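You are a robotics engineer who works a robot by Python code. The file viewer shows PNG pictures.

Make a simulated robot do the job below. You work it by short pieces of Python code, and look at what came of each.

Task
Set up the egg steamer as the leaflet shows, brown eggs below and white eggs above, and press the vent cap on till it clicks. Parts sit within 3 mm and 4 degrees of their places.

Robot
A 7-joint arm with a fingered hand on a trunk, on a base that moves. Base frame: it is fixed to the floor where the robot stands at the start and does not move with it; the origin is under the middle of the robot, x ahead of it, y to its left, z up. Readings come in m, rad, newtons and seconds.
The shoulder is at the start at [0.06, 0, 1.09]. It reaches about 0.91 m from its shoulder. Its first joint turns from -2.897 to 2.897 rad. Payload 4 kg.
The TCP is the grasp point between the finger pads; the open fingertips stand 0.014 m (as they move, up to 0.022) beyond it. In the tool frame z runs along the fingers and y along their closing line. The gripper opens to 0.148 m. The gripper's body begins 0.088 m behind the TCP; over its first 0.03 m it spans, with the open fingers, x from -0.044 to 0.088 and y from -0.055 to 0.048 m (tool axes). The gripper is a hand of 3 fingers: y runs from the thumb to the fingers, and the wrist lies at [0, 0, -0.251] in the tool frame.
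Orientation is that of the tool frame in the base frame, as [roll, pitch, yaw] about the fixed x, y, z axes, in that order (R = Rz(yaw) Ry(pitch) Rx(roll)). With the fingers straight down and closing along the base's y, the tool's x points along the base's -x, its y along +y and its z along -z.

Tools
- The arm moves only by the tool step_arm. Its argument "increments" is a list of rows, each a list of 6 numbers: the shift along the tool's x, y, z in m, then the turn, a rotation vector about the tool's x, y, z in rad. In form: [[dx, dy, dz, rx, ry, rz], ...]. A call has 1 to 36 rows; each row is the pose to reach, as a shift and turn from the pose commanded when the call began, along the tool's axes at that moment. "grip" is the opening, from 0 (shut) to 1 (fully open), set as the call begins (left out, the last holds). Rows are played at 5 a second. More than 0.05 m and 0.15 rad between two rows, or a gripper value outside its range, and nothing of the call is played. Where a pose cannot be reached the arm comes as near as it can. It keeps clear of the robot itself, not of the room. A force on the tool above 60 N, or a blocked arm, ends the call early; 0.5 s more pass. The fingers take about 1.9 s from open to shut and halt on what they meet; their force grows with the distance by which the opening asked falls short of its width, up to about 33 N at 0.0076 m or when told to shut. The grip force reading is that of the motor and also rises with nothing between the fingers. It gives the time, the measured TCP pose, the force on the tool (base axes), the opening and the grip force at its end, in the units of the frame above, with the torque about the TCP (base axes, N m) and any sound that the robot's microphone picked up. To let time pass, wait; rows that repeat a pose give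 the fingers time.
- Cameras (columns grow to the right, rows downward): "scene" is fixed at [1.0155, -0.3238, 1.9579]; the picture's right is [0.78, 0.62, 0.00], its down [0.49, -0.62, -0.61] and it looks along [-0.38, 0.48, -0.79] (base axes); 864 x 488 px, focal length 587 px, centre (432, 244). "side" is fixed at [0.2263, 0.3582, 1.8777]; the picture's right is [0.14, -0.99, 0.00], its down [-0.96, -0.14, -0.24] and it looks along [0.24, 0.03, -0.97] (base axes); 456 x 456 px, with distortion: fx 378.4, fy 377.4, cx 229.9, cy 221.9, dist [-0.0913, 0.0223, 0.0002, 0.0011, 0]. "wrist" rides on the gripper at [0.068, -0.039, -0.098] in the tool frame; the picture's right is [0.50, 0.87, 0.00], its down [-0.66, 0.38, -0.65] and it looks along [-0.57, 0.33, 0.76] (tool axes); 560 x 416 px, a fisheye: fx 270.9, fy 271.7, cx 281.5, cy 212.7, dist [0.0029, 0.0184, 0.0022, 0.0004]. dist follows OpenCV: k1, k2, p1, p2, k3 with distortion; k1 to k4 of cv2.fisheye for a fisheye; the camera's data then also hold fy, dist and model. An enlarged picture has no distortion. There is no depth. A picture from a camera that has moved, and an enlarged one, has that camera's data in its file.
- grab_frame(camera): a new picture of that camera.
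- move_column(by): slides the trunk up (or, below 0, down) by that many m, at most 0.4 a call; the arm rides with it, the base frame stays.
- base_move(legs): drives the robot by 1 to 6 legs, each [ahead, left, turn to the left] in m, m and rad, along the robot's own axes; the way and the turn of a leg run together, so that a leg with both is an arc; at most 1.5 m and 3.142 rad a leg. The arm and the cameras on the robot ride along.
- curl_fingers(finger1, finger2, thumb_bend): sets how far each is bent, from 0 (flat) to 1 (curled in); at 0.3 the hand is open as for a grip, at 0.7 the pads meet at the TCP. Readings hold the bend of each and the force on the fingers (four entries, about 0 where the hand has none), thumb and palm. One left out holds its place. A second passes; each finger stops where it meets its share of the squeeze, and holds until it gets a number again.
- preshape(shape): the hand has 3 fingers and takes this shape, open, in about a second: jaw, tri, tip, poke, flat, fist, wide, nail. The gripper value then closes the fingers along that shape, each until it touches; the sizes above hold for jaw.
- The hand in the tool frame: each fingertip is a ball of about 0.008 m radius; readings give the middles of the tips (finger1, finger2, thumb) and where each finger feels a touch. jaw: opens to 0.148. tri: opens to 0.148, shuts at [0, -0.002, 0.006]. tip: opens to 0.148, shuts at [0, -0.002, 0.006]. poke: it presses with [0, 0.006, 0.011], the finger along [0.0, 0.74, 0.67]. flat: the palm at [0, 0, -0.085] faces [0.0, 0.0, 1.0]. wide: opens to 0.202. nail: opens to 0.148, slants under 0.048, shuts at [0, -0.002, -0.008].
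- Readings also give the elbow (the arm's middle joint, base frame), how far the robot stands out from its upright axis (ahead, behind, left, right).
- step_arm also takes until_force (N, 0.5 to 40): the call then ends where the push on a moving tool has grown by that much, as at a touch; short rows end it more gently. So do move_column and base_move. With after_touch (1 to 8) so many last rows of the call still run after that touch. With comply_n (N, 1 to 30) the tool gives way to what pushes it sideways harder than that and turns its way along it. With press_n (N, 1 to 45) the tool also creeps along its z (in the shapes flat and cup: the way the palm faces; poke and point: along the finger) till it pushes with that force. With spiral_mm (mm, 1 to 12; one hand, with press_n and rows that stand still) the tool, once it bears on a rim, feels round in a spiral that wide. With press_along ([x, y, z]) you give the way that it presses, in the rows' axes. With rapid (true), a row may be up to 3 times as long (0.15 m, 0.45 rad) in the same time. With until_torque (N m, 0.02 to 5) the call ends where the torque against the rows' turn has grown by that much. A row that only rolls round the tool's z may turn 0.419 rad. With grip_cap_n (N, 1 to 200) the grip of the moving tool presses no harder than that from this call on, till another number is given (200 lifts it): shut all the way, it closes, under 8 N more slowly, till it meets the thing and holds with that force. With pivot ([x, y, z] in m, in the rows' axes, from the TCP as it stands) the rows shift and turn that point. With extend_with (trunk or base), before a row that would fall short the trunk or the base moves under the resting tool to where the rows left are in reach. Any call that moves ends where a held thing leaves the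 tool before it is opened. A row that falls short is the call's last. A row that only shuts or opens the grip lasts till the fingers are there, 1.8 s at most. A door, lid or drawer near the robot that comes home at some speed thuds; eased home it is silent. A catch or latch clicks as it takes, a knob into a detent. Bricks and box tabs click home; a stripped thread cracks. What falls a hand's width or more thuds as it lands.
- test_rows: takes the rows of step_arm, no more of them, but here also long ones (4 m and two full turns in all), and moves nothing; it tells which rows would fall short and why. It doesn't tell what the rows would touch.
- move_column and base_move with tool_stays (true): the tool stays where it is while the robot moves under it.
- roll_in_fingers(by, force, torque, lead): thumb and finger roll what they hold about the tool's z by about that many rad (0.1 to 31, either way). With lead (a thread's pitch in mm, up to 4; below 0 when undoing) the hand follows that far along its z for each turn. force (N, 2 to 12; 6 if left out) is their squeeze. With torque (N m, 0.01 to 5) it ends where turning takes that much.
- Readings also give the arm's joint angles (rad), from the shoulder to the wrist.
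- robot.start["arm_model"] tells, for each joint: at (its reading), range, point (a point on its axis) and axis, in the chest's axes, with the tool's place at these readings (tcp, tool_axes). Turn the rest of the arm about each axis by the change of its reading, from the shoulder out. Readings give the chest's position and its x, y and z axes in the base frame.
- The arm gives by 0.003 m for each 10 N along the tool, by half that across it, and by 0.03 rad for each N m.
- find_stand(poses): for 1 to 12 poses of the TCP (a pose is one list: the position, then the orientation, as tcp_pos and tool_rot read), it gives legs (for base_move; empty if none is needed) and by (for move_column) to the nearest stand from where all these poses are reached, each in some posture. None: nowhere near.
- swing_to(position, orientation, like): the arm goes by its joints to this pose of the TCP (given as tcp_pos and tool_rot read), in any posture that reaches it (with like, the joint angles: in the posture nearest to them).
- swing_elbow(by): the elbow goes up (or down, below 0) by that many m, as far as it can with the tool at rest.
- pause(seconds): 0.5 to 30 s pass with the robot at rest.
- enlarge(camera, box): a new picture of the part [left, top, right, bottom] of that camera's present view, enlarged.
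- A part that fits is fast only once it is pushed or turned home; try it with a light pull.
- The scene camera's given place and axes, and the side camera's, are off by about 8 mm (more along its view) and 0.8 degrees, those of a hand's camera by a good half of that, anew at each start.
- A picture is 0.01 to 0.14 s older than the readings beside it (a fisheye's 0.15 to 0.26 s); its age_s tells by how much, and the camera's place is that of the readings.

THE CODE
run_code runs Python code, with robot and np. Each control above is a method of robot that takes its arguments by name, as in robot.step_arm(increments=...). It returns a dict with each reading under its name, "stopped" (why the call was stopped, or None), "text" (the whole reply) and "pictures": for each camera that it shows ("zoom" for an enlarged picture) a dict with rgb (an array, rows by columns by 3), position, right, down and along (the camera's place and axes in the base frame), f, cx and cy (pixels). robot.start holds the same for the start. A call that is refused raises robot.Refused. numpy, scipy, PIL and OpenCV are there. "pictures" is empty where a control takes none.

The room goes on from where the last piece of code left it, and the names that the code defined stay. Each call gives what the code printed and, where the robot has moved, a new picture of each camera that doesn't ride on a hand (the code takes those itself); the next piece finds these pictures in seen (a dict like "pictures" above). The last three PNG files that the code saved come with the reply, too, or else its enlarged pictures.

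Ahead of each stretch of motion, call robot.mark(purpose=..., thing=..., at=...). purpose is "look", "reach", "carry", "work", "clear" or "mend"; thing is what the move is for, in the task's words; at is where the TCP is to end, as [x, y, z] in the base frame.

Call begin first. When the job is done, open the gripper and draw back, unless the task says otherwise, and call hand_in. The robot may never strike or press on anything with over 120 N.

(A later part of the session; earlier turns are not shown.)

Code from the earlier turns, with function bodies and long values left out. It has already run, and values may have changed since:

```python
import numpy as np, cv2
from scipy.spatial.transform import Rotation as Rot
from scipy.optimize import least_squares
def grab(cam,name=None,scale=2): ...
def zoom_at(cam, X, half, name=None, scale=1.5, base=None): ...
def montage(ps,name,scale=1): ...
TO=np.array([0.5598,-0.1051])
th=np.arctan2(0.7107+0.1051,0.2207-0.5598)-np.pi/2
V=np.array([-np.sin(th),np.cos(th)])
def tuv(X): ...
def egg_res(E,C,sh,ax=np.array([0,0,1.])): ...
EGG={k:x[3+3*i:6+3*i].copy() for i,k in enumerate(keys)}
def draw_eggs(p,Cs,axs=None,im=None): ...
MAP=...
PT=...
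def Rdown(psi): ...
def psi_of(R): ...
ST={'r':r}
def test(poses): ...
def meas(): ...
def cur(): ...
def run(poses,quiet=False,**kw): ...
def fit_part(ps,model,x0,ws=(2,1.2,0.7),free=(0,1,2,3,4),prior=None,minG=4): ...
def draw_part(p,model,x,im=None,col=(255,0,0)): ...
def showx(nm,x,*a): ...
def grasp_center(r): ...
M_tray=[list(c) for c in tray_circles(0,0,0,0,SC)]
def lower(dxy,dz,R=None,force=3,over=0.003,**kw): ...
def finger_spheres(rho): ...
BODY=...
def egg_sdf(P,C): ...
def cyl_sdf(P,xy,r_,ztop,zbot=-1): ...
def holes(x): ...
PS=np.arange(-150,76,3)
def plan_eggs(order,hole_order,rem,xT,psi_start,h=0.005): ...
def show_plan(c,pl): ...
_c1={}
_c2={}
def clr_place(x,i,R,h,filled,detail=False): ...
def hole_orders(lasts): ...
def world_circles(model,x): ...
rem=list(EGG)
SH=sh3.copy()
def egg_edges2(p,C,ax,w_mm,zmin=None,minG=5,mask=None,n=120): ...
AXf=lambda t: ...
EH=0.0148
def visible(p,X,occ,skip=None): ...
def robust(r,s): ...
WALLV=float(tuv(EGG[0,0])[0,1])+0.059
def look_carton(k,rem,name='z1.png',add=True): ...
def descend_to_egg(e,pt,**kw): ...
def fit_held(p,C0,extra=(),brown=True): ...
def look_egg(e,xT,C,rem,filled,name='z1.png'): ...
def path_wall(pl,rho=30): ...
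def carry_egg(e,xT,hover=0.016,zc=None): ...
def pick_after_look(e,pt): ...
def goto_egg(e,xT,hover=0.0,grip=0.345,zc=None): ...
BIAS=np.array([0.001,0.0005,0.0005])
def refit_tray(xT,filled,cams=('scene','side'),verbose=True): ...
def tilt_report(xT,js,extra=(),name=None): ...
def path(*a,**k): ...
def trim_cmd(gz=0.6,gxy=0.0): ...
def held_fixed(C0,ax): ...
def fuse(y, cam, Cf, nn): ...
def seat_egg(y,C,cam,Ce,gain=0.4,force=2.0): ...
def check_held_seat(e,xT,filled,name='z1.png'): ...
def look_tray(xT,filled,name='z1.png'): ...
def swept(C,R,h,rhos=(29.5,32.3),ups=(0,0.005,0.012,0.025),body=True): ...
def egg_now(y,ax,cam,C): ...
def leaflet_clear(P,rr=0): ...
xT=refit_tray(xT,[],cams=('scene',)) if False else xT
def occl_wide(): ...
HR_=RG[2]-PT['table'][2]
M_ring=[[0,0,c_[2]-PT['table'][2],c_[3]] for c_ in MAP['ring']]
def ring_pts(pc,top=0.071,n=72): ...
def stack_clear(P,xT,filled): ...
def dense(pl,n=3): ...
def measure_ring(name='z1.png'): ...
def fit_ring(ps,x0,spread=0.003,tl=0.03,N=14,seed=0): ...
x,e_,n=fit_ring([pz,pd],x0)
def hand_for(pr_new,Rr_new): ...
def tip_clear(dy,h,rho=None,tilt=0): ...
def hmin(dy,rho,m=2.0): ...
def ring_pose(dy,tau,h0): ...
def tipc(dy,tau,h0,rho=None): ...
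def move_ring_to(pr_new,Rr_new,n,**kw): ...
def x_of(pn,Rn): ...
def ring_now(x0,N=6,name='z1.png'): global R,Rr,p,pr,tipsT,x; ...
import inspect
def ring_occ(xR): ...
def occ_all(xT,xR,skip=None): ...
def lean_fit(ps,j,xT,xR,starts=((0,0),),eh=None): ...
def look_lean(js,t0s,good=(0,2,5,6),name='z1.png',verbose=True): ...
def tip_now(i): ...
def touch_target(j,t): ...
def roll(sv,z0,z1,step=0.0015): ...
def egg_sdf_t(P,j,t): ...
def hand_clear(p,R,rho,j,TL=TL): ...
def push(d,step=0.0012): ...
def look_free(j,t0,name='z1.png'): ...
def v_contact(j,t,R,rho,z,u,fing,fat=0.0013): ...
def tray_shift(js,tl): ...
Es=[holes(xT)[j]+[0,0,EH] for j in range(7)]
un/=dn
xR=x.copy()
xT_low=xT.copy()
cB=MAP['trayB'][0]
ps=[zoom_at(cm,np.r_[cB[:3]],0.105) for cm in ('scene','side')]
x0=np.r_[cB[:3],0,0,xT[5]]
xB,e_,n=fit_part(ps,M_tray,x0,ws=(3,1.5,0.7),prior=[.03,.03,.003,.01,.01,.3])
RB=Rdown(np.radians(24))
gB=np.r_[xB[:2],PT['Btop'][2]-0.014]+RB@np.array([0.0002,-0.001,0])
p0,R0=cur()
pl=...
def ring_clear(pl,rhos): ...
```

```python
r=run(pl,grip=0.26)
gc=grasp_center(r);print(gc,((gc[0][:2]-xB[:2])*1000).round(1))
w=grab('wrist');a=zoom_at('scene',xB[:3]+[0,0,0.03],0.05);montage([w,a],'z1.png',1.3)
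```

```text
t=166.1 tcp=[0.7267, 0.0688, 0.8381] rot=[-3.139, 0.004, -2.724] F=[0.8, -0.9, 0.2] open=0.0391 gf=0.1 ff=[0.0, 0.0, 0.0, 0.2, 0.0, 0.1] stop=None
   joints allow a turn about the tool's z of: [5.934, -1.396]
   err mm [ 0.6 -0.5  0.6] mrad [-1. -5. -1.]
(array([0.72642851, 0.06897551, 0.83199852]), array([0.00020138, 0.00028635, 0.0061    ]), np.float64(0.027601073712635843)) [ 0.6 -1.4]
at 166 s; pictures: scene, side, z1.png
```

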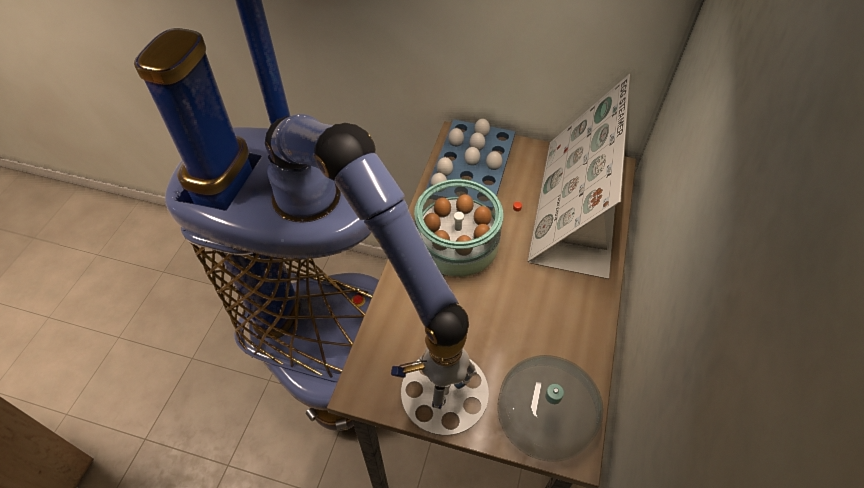

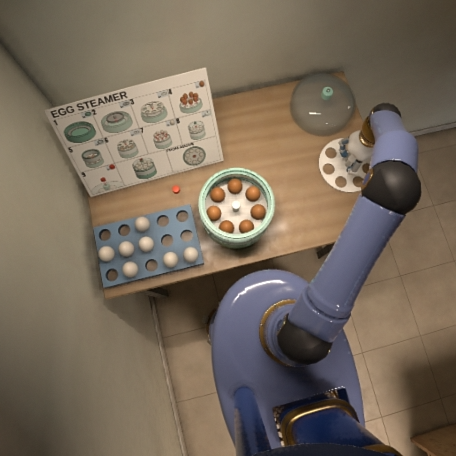

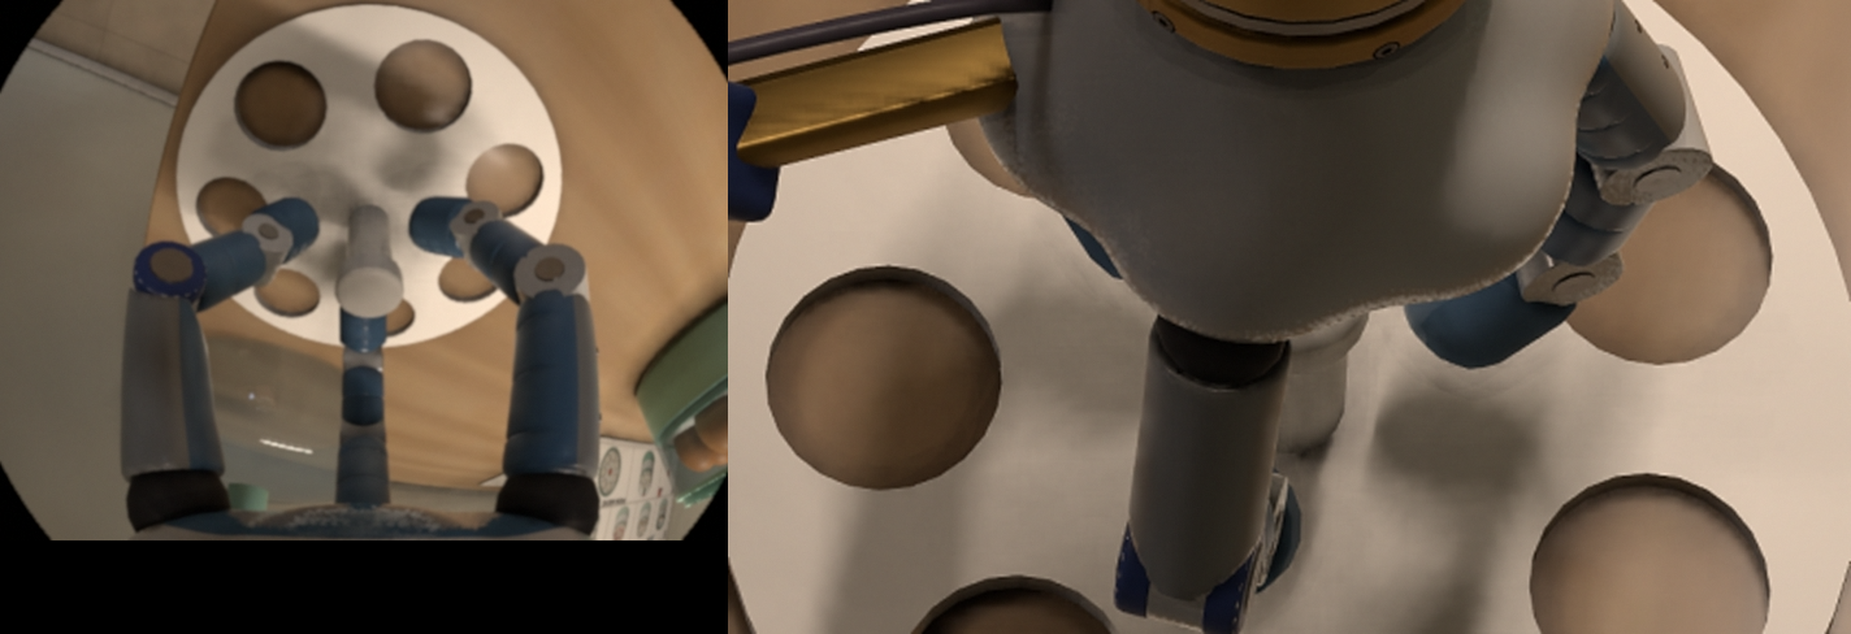

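```python
def stack_tilts(xT,js,occf,tl=None,cams=('scene','side')):
    ps={j:[zoom_at(cm,holes(xT)[j]+[0,0,0.02],0.04) for cm in cams] for j in js};y=np.r_[0,0,0,0,np.zeros(2),np.radians([tl[j] if tl else (0,0) for j in js]).ravel()]
    def CA(y,i,j):
        ax=AXf(y[6+2*i:8+2*i]);x_=xT.copy();x_[:3]+=y[:3];x_[5]+=y[3];return holes(x_)[j]+np.r_[0,0,EH-0.006]+0.006*ax,ax
    for w_ in (1.5,1,0.6):
        E=[]
        for i,j in enumerate(js):
            oc=occf(j);C,ax=CA(y,i,j);E.append([egg_edges2(q,C,ax,w_,xT[2]+0.005,3,lambda p,P:visible(p,P,oc)) for q in ps[j]])
        def f(y):
            out=[y[6:]*0.5,y[2:3]/0.0003,y[4:6]/0.0003]
            for i,j in enumerate(js):
                C,ax=CA(y,i,j);out+=[egg_res([e_],C,SH,ax)+y[4+m]*1000 for m,e_ in enumerate(E[i]) if len(e_[1])]
            return np.concatenate(out)
        s=least_squares(f,y,loss='cauchy',f_scale=0.15,x_scale=[.001]*3+[.01]+[.001]*2+[.03]*(2*len(js)));y=s.x
    print('shift mm/mrad',(y[:6]*1000).round(2),np.median(np.abs(s.fun)).round(3))
    for i,j in enumerate(js): print(' egg',j,np.degrees(y[6+2*i:8+2*i]).round(1),'=',np.degrees(np.hypot(*y[6+2*i:8+2*i])).round(1),[len(e_[1]) for e_ in E[i]])
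    return y
y_=stack_tilts(xT,list(range(7)),lambda j:occ_all(xT,xR,j))
pz=ring_now(xR,name='z1.png')
```

```text
shift mm/mrad [-0.07 -0.03 -0.38  1.97  0.16  0.08] 0.065
 egg 0 [-1.1 -0.6] = 1.3 [54, 91]
 egg 1 [ 0.4 -1.7] = 1.8 [73, 96]
 egg 2 [-0.1 -0.6] = 0.6 [73, 79]
 egg 3 [-0.1  1.1] = 1.2 [75, 74]
 egg 4 [-3.9  0.4] = 3.9 [61, 79]
 egg 5 [-1.2  0.7] = 1.4 [51, 102]
 egg 6 [-0.7  0.6] = 0.9 [47, 92]
ring bottom xy-base mm [ 0.09 -1.22] z 0.8596 tilt deg [-0.02  0.13] yaw 0.0 0.117 1072 tilt 0.13 lean az 9.0 low point over ledge mm 0.9
tip clearance [283.  289.2 324.8]
at 166 s; pictures: z1.png
```

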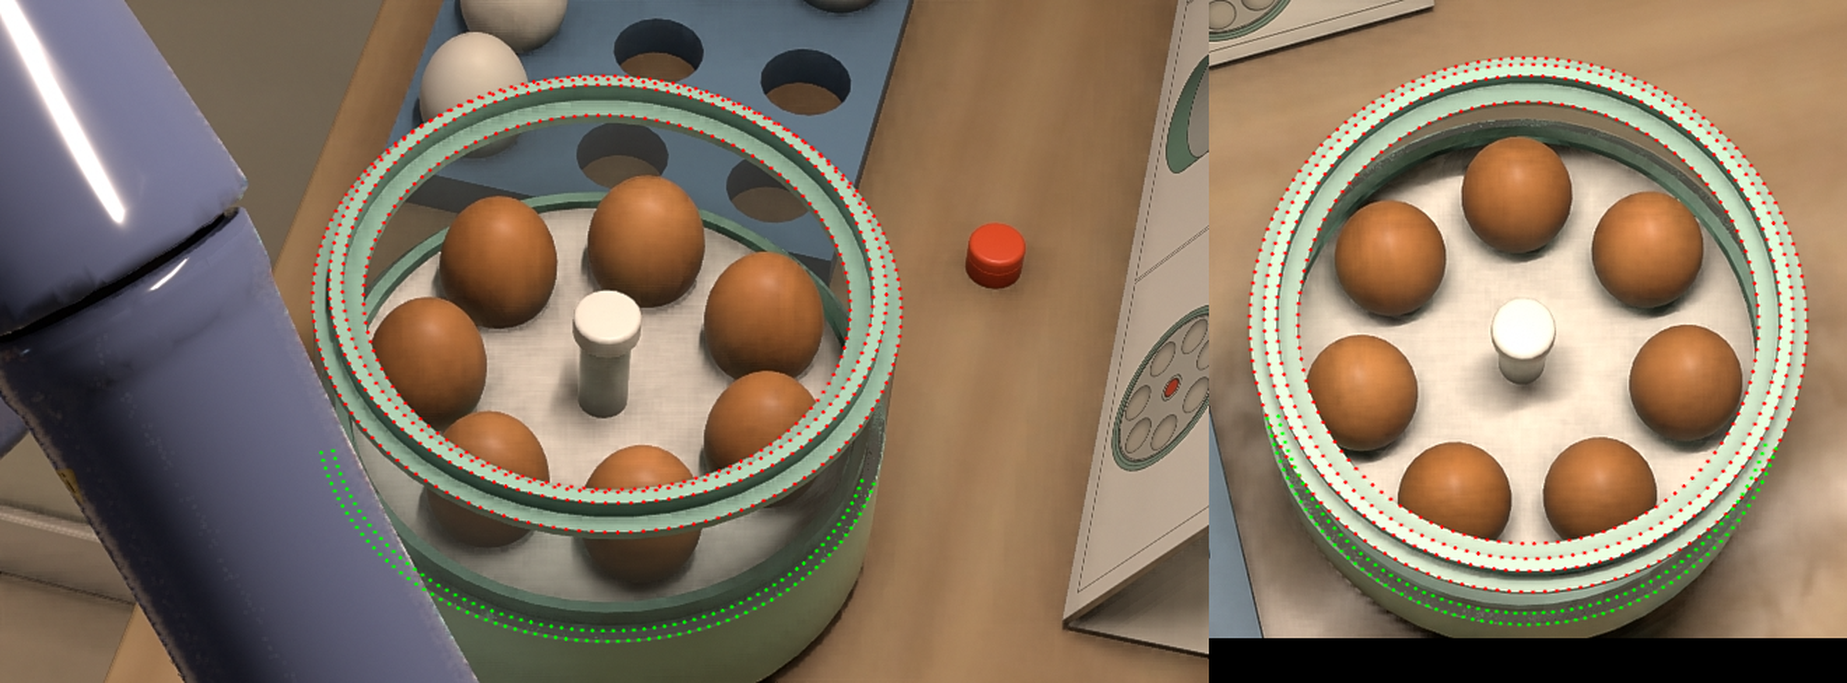

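```python
def fit_free(ps,j,xT,oc,sp,sz,t0=(0,0),n=240,ssz=0.0002):
    H=holes(xT)[j];y=np.r_[np.radians(t0),0,0,0,np.zeros(2)];CC=lambda y:H+[0,0,EH-0.006]+y[2:5]+0.006*AXf(y)
    for w_ in (1.2,0.7,0.5):
        E=[egg_edges2(p,CC(y),AXf(y),w_,H[2]+0.002,3,lambda p,P:visible(p,P,oc),n=n) for p in ps]
        wt=np.sqrt(120/n*2/len(ps))
        def f(y):
            out=[robust(egg_res([e_],CC(y),SH,AXf(y))+y[5+(p['cam']=='side')]*1000,0.12)*wt for p,e_ in zip(ps,E) if len(e_[1])]
            return np.concatenate(out+[y[2:5]/np.r_[sp,sp,sz]*0.2,y[5:]/ssz*0.2])
        s=least_squares(f,y,x_scale=[.03]*2+[.001]*5);y=s.x
    return np.degrees(y[:2]).round(1),(y[2:]*1000).round(2),CC(y),AXf(y)
ims=[]
for j in (4,3,2,1,5):
    C=holes(xT)[j]+[0,0,0.017];ps=[zoom_at(cm,C,0.036) for cm in ('scene','side')*2]
    for q,cm in zip(ps,('scene','side')*2): q['cam']=cm
    oc=occ_all(xT,xR,j)
    for sp,sz in ((0.00005,0.0002),(0.0002,0.0005),(0.002,0.002)):
        o=fit_free(ps,j,xT,oc,sp,sz);print(j,sp,*o[:2])
    if j==4: ims=[draw_eggs(q,[o[2]],[o[3]]) for q in ps[:2]]
montage(ims,'z1.png',1.3)
```

```text
4 5e-05 [-2.6  0.8] [ 0.01 -0.01 -0.15  0.23  0.03]
4 0.0002 [-3.4  0.4] [ 0.05 -0.12 -0.3   0.24  0.06]
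4 0.002 [-4.   0.1] [ 0.1  -0.19 -0.4   0.24  0.07]
3 5e-05 [0.4 0.5] [-0.   -0.04 -0.42  0.1  -0.02]
3 0.0002 [-1.1 -0.1] [ 0.06 -0.21 -0.65  0.1   0.02]
3 0.002 [-1.7 -0.6] [ 0.14 -0.27 -0.76  0.1   0.02]
2 5e-05 [-0.2 -1.2] [-0.07 -0.04 -0.35  0.14  0.14]
2 0.0002 [-0.5 -0.5] [-0.18 -0.1  -0.33  0.13  0.11]
2 0.002 [-0.5 -0.2] [-0.21 -0.12 -0.32  0.15  0.1 ]
1 5e-05 [-0.5 -2.6] [-0.07  0.01 -0.6   0.12  0.1 ]
1 0.0002 [-0.3 -1.7] [-0.2   0.03 -0.67  0.17  0.1 ]
1 0.002 [-0.3 -1.5] [-0.23  0.03 -0.69  0.2   0.09]
5 5e-05 [-1.2  1.3] [-0.03  0.02 -0.29  0.12  0.1 ]
5 0.0002 [-0.7  1.7] [-0.08  0.08 -0.34  0.21  0.08]
5 0.002 [-0.6  1.9] [-0.09  0.09 -0.33  0.21  0.08]
at 166 s; pictures: z1.png
```

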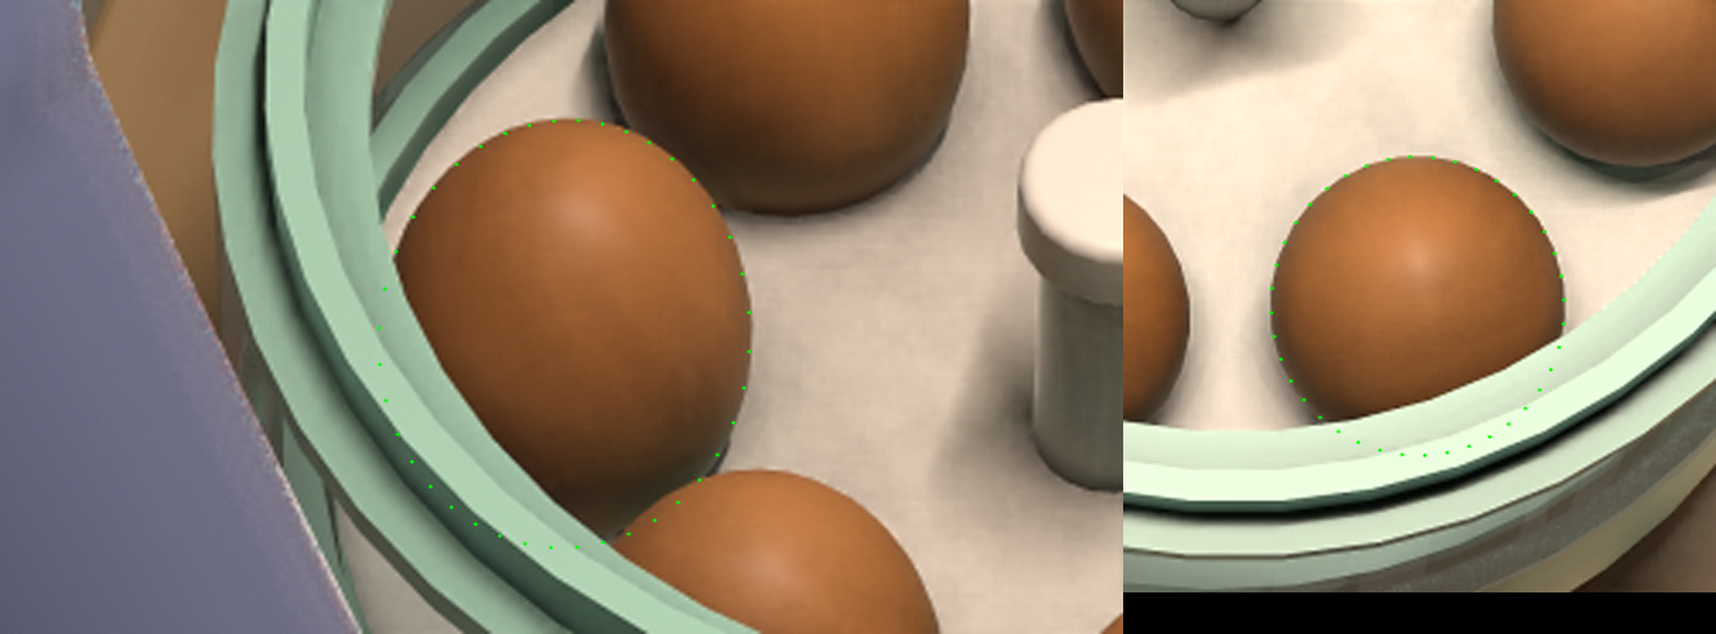

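```python
xR=x.copy();RING=world_circles(M_ring,xR);ledge2=xR[2]+HR_;lip2=RING[1][2];print(ledge2,lip2)
p0,R0=cur();r=run([(p0,R0)],grip=0,grip_cap_n=14);print(r['text'].split('joint angles')[0])
assert min(r['finger forces'][i] for i in (0,1,4))>2
gc=grasp_center(r)[0];offB=np.r_[gc[:2]-meas()[0][:2],xB[2]-meas()[0][2]];print(offB)
tgt=np.r_[xR[:2]-offB[:2],lip2+0.009+0.004-offB[2]]
robot.mark(purpose='carry',thing='upper tray',at=list(map(float,np.r_[tgt[:2],ledge2+0.005-offB[2]])))
pl=path([(p0+[0,0,0.06],None),(np.r_[p0[:2]+0.45*(tgt[:2]-p0[:2]),1.0],None),(np.r_[tgt[:2],1.0],None),(tgt,None)],blend=[0.04,0.06,0.02],vmax=0.042,acc=0.014)
print(len(pl),[(round(float(np.linalg.norm(p_[:2]-xR[:2])),3),round(float(p_[2]+offB[2]-0.004-lip2),3)) for p_,_ in pl])
```

```text
0.922298583936503 0.9304122604410454
t=167.6 tcp=[0.7266, 0.0691, 0.8379] rot=[-3.139, 0.004, -2.724] F=[-0.6, -0.3, 0.0] open=0.0103 gf=9.7 ff=[9.5, 9.7, 0.0, 0.1, 7.9, 0.1] stop=None
   mean force: [0.02, 0.05, 0.14]
   touch: [[0.0099, 0.0056, 0.0051], [-0.0074, 0.0045, 0.0064], [-0.0002, -0.0084, 0.0051]]
   joints allow a turn about the tool's z of: [5.934, -1.396]
   err mm [ 0.5 -0.2  0.4] mrad [-1. -5. -1.]
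t: 167.6
tcp_pos: [0.7266, 0.0691, 0.8379]
tool_rot: [-3.139, 0.004, -2.724]
wrist_force: [-0.6, -0.3, 0.0]
mean force: [0.02, 0.05, 0.14]
wrist_torque: [0.01, 0.0, 0.0]
opening: 0.0103
grasp_force: 9.7
shape: jaw
bend: [0.68, 0.69, 0.68]
finger forces: [9.5, 9.7, 0.0, 0.1, 7.9, 0.1]
fingertips: [[0.0118, 0.0057, 0.0053], [-0.009, 0.0044, 0.0047], [-0.0008, -0.0104, 0.0047]]
touch: [[0.0099, 0.0056, 0.0051], [-0.0074, 0.0045, 0.0064], [-0.0002, -0.0084, 0.0051]]

[-1.76920217e-03 -9.52696844e-05 -3.21831187e-02]
16 [(0.383, -0.118), (0.381, -0.094), (0.364, -0.061), (0.33, -0.037), (0.294, -0.016), (0.258, 0.005), (0.22, 0.022), (0.18, 0.032), (0.138, 0.033), (0.097, 0.033), (0.058, 0.033), (0.027, 0.033), (0.006, 0.028), (0.002, 0.015), (0.002, 0.01), (0.002, 0.009)]
at 168 s; pictures: scene, side
```

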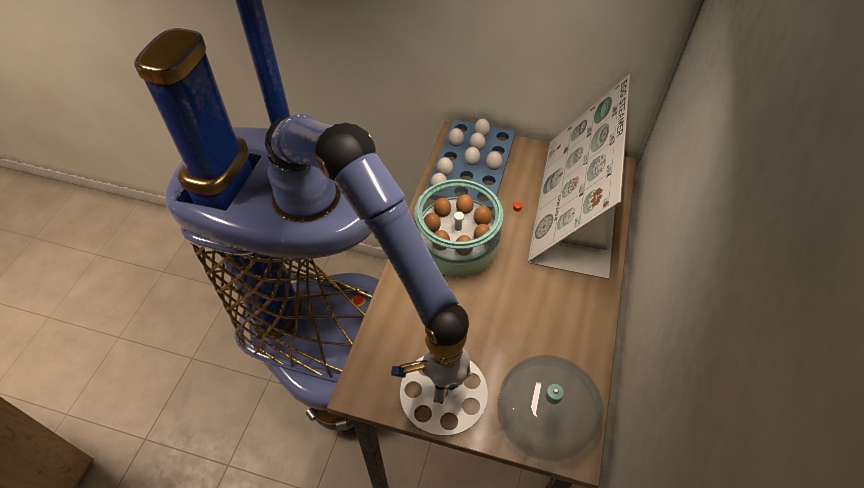

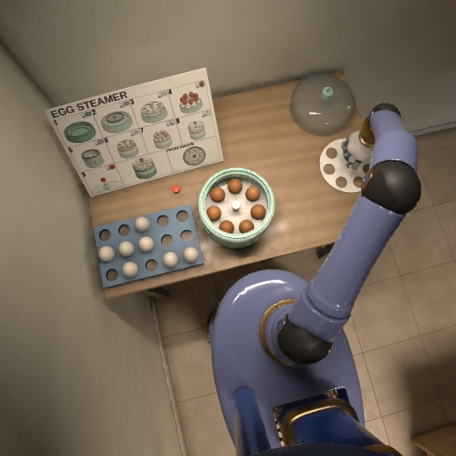

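```python
r=run(pl)
x0=np.r_[meas()[0]+offB,0,0,xB[5]]
def fit_trayB(x0,name='z1.png',N=5):
    ps=[zoom_at(cm,x0[:3],0.108) for cm in ('scene','side')];rng=np.random.default_rng(0);best=None
    for i in range(N):
        xs_=x0+(rng.normal(0,1,6)*[.001,.001,.001,.012,.012,.012] if i else 0)
        o=fit_part(ps,M_tray,xs_,ws=(2.5,1.4,0.7),free=(0,1,2,3,4,5),prior=[.03,.03,.03,.2,.2,.3])
        if best is None or o[2]/(o[1]+.05)>best[2]/(best[1]+.05): best=o
    x_,e_,n=best;showx('tray',x_,e_,n,'off ring',((x_[:2]-xR[:2])*1000).round(2),'over ledge',round((x_[2]-ledge2)*1000,1))
    if name: montage([draw_part(q,M_tray,x_) for q in ps],name,1.3)
    return x_
xU=fit_trayB(x0)
```

```text
t=171.3 tcp=[0.5131, 0.3877, 0.9768] rot=[-3.139, 0.004, -2.724] F=[-0.7, 1.0, -0.7] open=0.0095 gf=14.1 ff=[12.7, 12.7, 0.0, 0.0, 11.7, 0.0] stop=None
   touch: [[0.0103, 0.0051, 0.0048], [-0.0072, 0.004, 0.0059], [0.0001, -0.0084, 0.0049]]
   joints allow a turn about the tool's z of: [4.538, -1.745]
   err mm [-1.8  0.2  1.2] mrad [-1. -5. -1.]
tray xy-base mm [-0.69 -2.11] z 0.9422 tilt deg [-1.29  0.38] yaw 9.6 0.106 590 off ring [-0.78 -0.89] over ledge 19.9
at 171 s; pictures: scene, side, z1.png
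```

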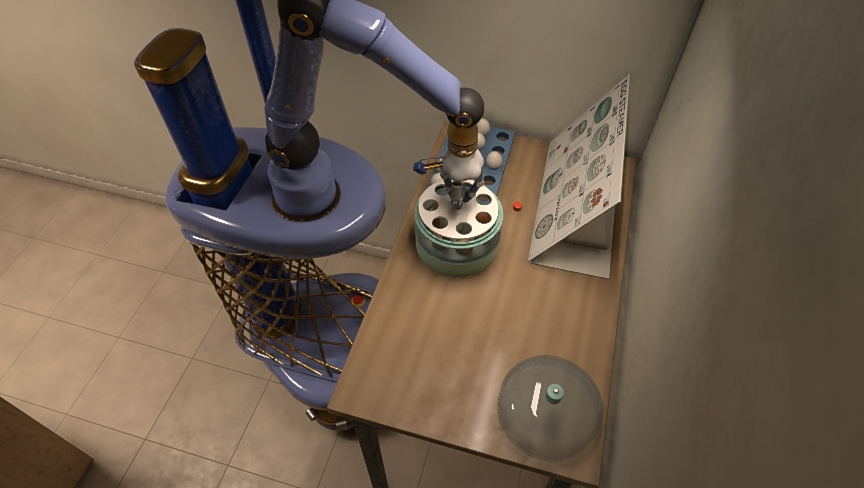

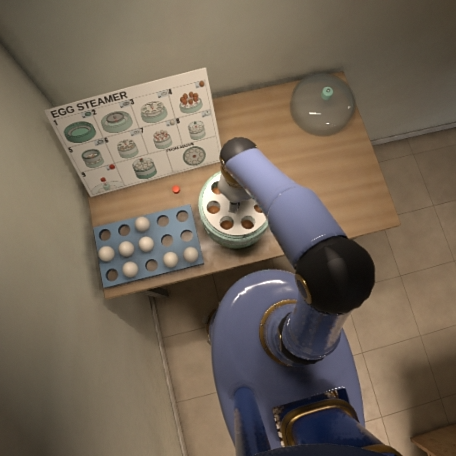

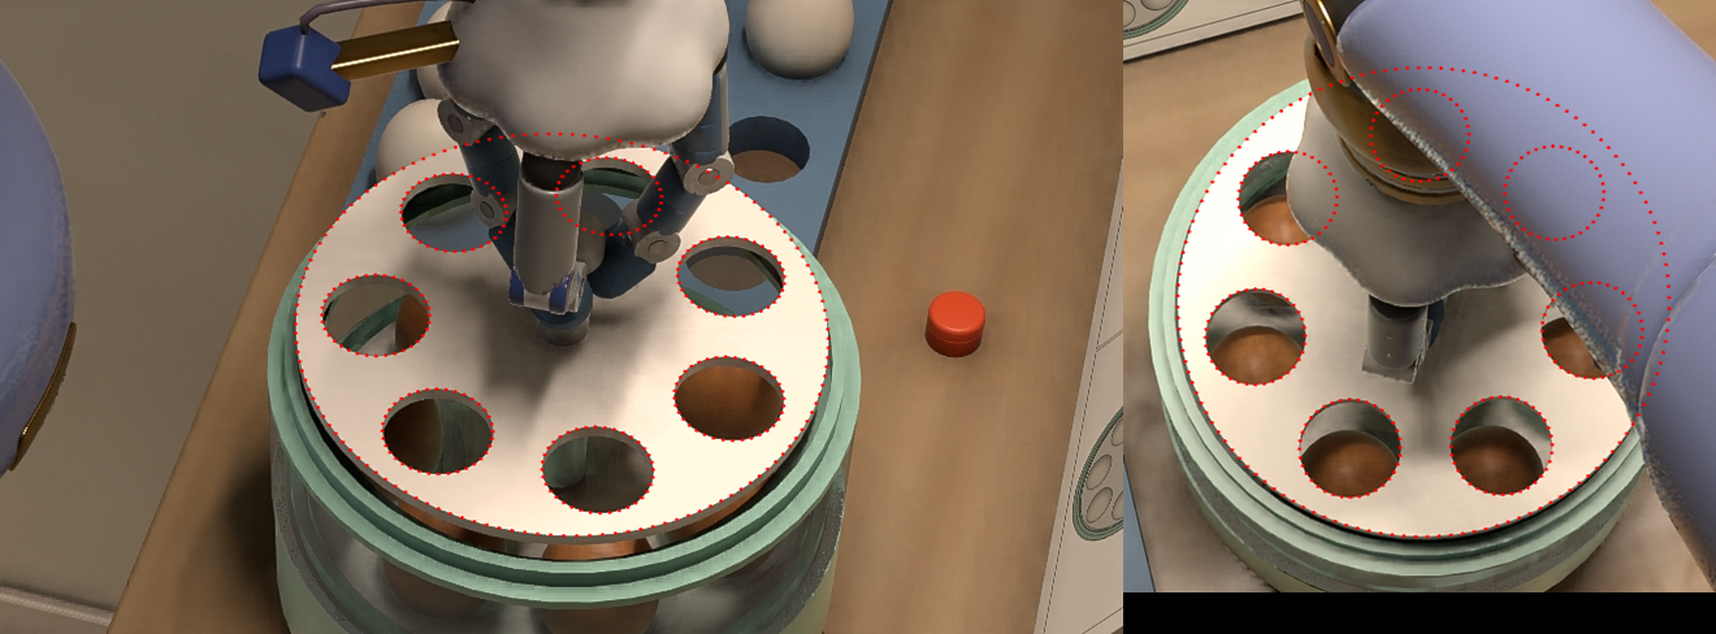

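```python
def move_part(xnow,xy,z,n,gain=(1,1),yaw=None,**kw):
    p0,R0=cur();pm=meas()[0];D=Rot.from_rotvec([-xnow[3],-xnow[4],0 if yaw is None else yaw-xnow[5]])
    off=xnow[:3]-pm;d=np.r_[(np.array(xy)-xnow[:2])*gain,z-xnow[2]]+off-D.apply(off);pl=[]
    for t_ in np.linspace(0,1,n+1)[1:]:
        s_=min(1,t_*1.6);pl.append((p0+np.r_[d[:2]*s_,d[2]*(1-(1-t_)**1.5)],Rot.from_rotvec(D.as_rotvec()*s_).as_matrix()@R0))
    return run(pl,**kw)
aim=xR[:2]+[0,0.0003]
r=move_part(xU,aim,lip2+0.004+0.002,4,gain=np.array([0.4,1]),yaw=xT_low[5],until_force=2.5)
xU=fit_trayB(np.r_[aim,lip2+0.006,0,0,xT_low[5]])
```

```text
t=172.6 tcp=[0.5143, 0.3856, 0.971] rot=[3.128, 0.013, -2.708] F=[0.3, -0.1, -1.5] open=0.0095 gf=14.3 ff=[12.3, 12.7, 0.0, 0.0, 11.9, 0.1] stop=None
   touch: [[0.0102, 0.0045, 0.0057], [-0.0076, 0.0048, 0.0058], [-0.0002, -0.0081, 0.0047]]
   joints allow a turn about the tool's z of: [4.538, -2.618]
   err mm [-0.7 -2.3  1.2] mrad [-5.  0. -0.]
tray xy-base mm [-0.22 -0.97] z 0.9368 tilt deg [-0.28  0.23] yaw 10.4 0.108 596 off ring [-0.31  0.24] over ledge 14.5
at 173 s; pictures: scene, side, z1.png
```

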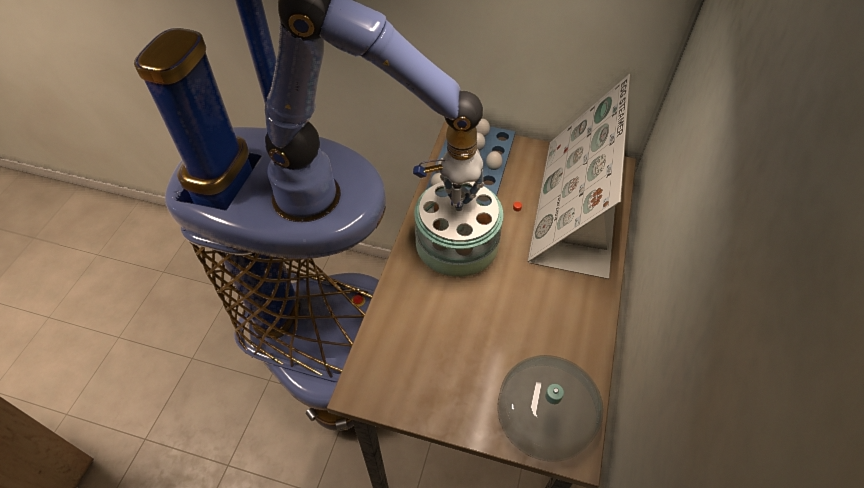

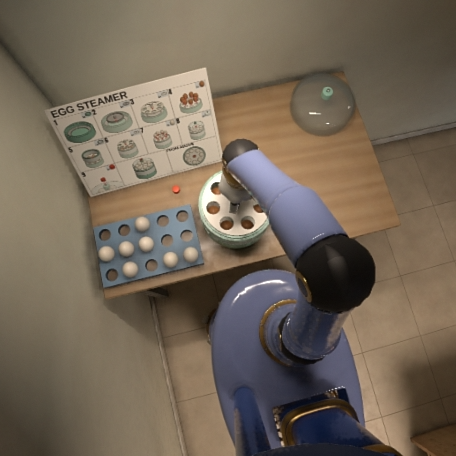

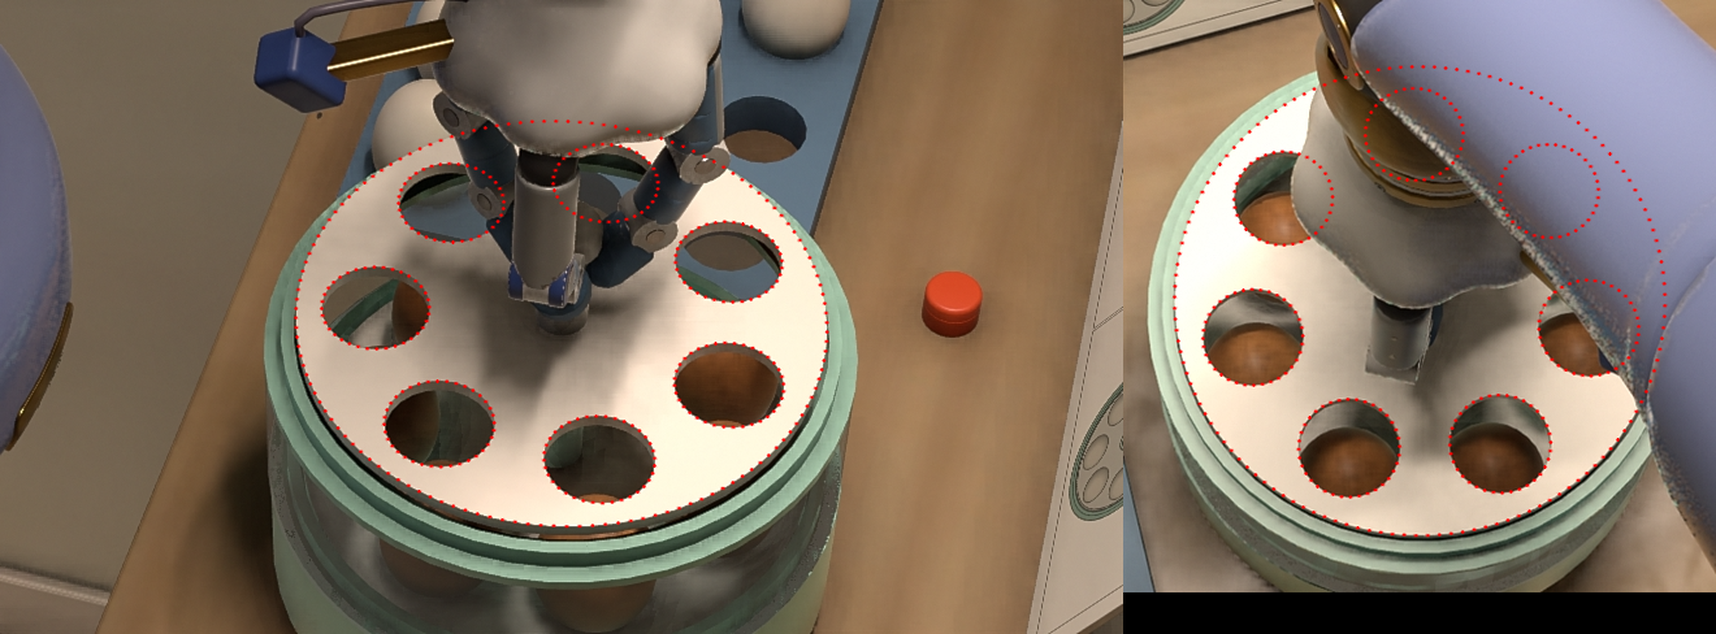

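```python
r=lower([0.0001,-0.0002],-0.0095,force=2.5,over=0.003)
xU=fit_trayB(np.r_[xR[:2],ledge2+0.0045,0,0,xT_low[5]])
```

```text
t=174.2 tcp=[0.5146, 0.3883, 0.9624] rot=[3.127, 0.021, -2.71] F=[0.8, 0.3, 0.5] open=0.0097 gf=14.0 ff=[12.3, 11.8, 0.1, 0.1, 10.9, 0.0] stop=stopped in row 5: the force on the tool changed by as much as was asked; the commanded pose now lies on the row's line, as far along as the tool got
   touch: [[0.0094, 0.0047, 0.007], [-0.0055, 0.0041, 0.0093], [0.0002, -0.008, 0.0046]]
   joints allow a turn about the tool's z of: [4.538, -2.618]
   stopped in row 5: the force on the tool changed by as much as was asked; the commanded pose now lies on the row's line, as far along as the tool got
   err mm [-0.5  0.6  5.1] mrad [-0. -6. -2.]
tray xy-base mm [ 0.24 -1.66] z 0.9274 tilt deg [-0.17  0.03] yaw 10.7 0.108 569 off ring [ 0.15 -0.44] over ledge 5.1
at 174 s; pictures: scene, side, z1.png
```

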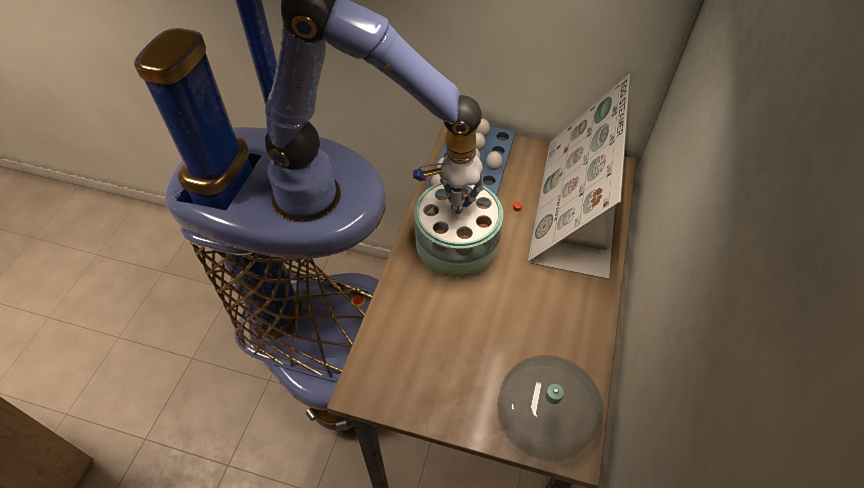

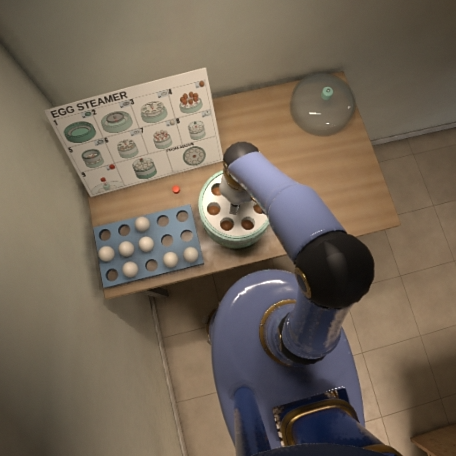

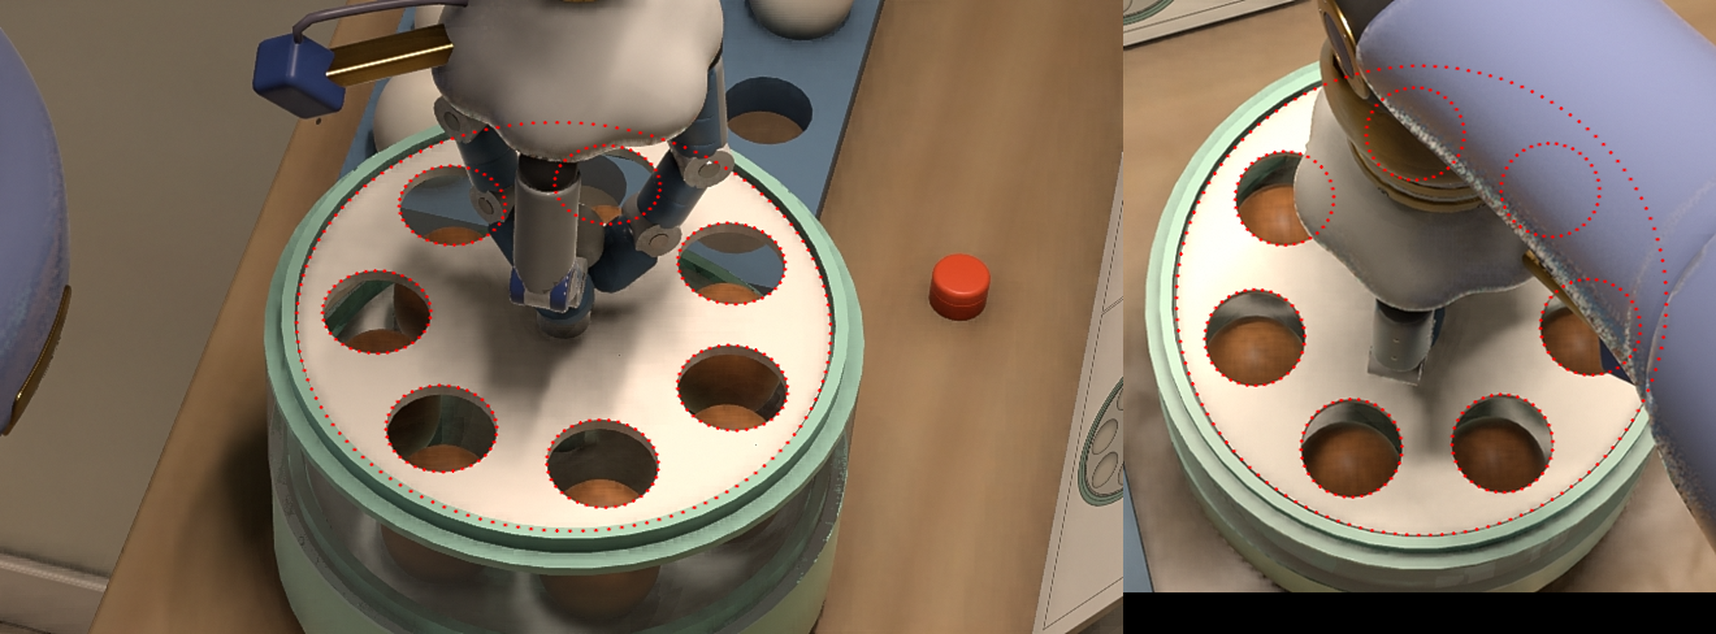

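```python
xT=xU.copy();filled=[];RIMS=[RING[1],RING[2]];RIMKEY='ring';MAP['ring_old']=MAP['ring'];MAP['ring']=RING
print(BODY.round(3),PS)
for k in rem: print(k,EGG[k].round(4),tuv(EGG[k])[0].round(3),np.linalg.norm(EGG[k][:2]-xR[:2]).round(3))
```

```text
[[ 0.     0.    -0.11   0.049]
 [ 0.     0.    -0.15   0.04 ]
 [ 0.     0.    -0.19   0.046]
 [ 0.     0.    -0.251  0.052]
 [ 0.07  -0.04  -0.103  0.022]
 [ 0.031  0.018 -0.103  0.02 ]
 [-0.031  0.018 -0.103  0.02 ]
 [ 0.    -0.036 -0.103  0.02 ]] [-150 -147 -144 -141 -138 -135 -132 -129 -126 -123 -120 -117 -114 -111
 -108 -105 -102  -99  -96  -93  -90  -87  -84  -81  -78  -75  -72  -69
  -66  -63  -60  -57  -54  -51  -48  -45  -42  -39  -36  -33  -30  -27
  -24  -21  -18  -15  -12   -9   -6   -3    0    3    6    9   12   15
   18   21   24   27   30   33   36   39   42   45   48   51   54   57
   60   63   66   69   72   75]
(2, 2) [0.4361 0.6471 0.837 ] [0.177 0.743 0.837] 0.271
(1, 0) [0.3358 0.7303 0.8372] [0.117 0.859 0.837] 0.386
(1, 1) [0.3583 0.677  0.8372] [0.117 0.801 0.837] 0.328
(1, 2) [0.3809 0.6238 0.8371] [0.117 0.743 0.837] 0.271
(0, 1) [0.3032 0.6537 0.8374] [0.057 0.801 0.837] 0.339
(0, 3) [0.3482 0.5472 0.8372] [0.057 0.685 0.837] 0.23
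(0, 4) [0.3708 0.4938 0.8371] [0.057 0.627 0.837] 0.178
at 174 s; pictures: none, as the robot has not moved
```

```python
import time,itertools
def _cp(k,R,h,others,detail=False):
    P,rr=swept(EGG[k],R,h,ups=(0,0.005,0.012,0.025,0.05,0.075));c={}
    c['eggs']=min([(egg_sdf(P,EGG[o])-rr).min() for o in others if o!=k and np.linalg.norm(EGG[o]-EGG[k])<0.09]+[0.05])
    c['wall']=(WALLV-(P[:,:2]-TO)@V-rr).min()*0.5
    c['top']=(P[:,2]-rr-PT['cartonhole'][2]).min()
    c['stack']=0.5*min((cyl_sdf(P,xR[:2],0.1025,lip2)-rr).min(),(cyl_sdf(P,xR[:2],0.086,0.972)-rr).min())
    return c if detail else min(c.values())
_c1.clear();_c2.clear()
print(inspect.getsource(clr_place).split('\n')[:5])
t0=time.time();resu=[]
orders=[[(0,4),(0,3),(2,2),(1,2),(0,1),(1,1),(1,0)],[(0,1),(1,1),(1,0),(2,2),(1,2),(0,3),(0,4)],[(0,4),(0,1),(1,1),(1,0),(2,2),(1,2),(0,3)],[(0,4),(0,3),(0,1),(1,1),(1,0),(2,2),(1,2)]]
ho=[[(s+d*i)%7 for i in range(7)] for s in range(7) for d in (1,-1)]
for o in orders:
    for h_ in ho:
        if time.time()-t0>100: break
        c,pl_=plan_eggs(o,h_,rem,xT,np.degrees(psi_of(cur()[1])-th));resu.append((c,pl_))
resu.sort(key=lambda t:t[0]);print(len(resu),time.time()-t0)
for c,pl_ in resu[:3]: show_plan(c,pl_)
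```

```text
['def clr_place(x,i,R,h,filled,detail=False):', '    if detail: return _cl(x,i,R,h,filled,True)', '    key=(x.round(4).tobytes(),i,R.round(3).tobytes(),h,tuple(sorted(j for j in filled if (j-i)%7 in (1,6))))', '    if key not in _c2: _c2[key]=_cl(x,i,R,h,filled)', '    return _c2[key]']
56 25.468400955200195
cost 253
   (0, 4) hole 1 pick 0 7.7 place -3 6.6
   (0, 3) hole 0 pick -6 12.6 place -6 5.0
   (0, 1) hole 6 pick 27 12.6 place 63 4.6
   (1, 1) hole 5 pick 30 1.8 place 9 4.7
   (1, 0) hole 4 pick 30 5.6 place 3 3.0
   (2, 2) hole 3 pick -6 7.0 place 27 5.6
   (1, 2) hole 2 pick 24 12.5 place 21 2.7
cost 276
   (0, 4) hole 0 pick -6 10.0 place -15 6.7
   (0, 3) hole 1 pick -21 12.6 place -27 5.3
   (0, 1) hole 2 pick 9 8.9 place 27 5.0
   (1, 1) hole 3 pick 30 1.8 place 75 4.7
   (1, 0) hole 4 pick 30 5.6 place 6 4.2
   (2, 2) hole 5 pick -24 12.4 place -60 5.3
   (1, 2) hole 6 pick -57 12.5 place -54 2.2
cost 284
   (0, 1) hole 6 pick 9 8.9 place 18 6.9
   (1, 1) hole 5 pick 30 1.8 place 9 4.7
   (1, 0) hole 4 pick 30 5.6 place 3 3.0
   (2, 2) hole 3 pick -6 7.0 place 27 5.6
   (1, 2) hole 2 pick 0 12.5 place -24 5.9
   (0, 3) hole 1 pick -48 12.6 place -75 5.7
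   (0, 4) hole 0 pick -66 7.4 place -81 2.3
at 174 s; pictures: none, as the robot has not moved
```

```python
t0=time.time();resu=[]
orders=[[(0,4),(0,3),(1,2),(0,1),(1,1),(1,0),(2,2)],[(0,4),(1,2),(0,1),(1,1),(1,0),(2,2),(0,3)],[(0,4),(0,3),(1,2),(1,1),(1,0),(0,1),(2,2)],[(0,4),(1,2),(1,1),(1,0),(0,1),(2,2),(0,3)]]
ho=hole_orders(range(7));rng=np.random.default_rng(1)
cand=[(o,h_) for o in orders for h_ in ho];rng.shuffle(idx:=np.arange(len(cand)))
for i in idx:
    if time.time()-t0>75: break
    o,h_=cand[i];c,pl_=plan_eggs(o,h_,rem,xT,np.degrees(psi_of(cur()[1])-th));resu.append((c,pl_))
resu.sort(key=lambda t:t[0]);print(len(resu),len(cand),time.time()-t0)
for c,pl_ in resu[:5]: show_plan(c,pl_)
```

```text
214 896 75.06884717941284
cost 247
   (0, 4) hole 3 pick 0 7.7 place 3 6.8
   (1, 2) hole 4 pick 9 8.9 place 9 5.0
   (1, 1) hole 2 pick -9 8.9 place -24 5.9
   (1, 0) hole 5 pick 30 5.6 place 57 4.3
   (0, 1) hole 1 pick 51 12.8 place 45 5.3
   (2, 2) hole 6 pick 15 12.4 place -9 5.5
   (0, 3) hole 0 pick -6 12.6 place -3 2.5
cost 255
   (0, 4) hole 6 pick 0 7.7 place 12 6.9
   (0, 3) hole 0 pick 27 12.6 place 42 5.2
   (1, 2) hole 5 pick 21 7.5 place 9 4.7
   (0, 1) hole 1 pick 9 8.9 place -27 5.3
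   (1, 1) hole 4 pick -21 7.4 place -42 4.9
   (1, 0) hole 3 pick 30 5.6 place 30 4.1
   (2, 2) hole 2 pick 24 12.4 place 21 2.7
cost 255
   (0, 4) hole 1 pick 0 7.7 place 3 6.6
   (1, 2) hole 0 pick 9 8.9 place -6 5.0
   (1, 1) hole 2 pick -9 8.9 place 24 5.0
   (1, 0) hole 3 pick 30 5.6 place -36 4.1
   (0, 1) hole 6 pick -45 12.8 place -57 4.6
   (2, 2) hole 5 pick -21 12.4 place 9 4.7
   (0, 3) hole 4 pick 6 12.6 place 6 2.3
cost 255
   (0, 4) hole 6 pick 0 7.7 place 3 6.9
   (1, 2) hole 5 pick 9 8.9 place 9 4.7
   (0, 1) hole 0 pick 24 11.7 place 42 5.2
   (1, 1) hole 1 pick 6 12.5 place -27 5.3
   (1, 0) hole 4 pick 30 5.6 place 3 3.0
   (2, 2) hole 3 pick 15 12.4 place 27 5.6
   (0, 3) hole 2 pick 24 12.6 place 21 2.7
cost 256
   (0, 4) hole 1 pick 0 7.7 place 6 6.6
   (1, 2) hole 2 pick 15 11.2 place 24 5.0
   (0, 1) hole 3 pick 9 8.9 place -42 4.8
   (1, 1) hole 0 pick -21 7.4 place -6 5.0
   (1, 0) hole 4 pick 30 5.6 place 15 4.2
   (2, 2) hole 5 pick 36 12.4 place 60 5.3
   (0, 3) hole 6 pick 63 12.6 place 66 2.2
at 174 s; pictures: none, as the robot has not moved
```

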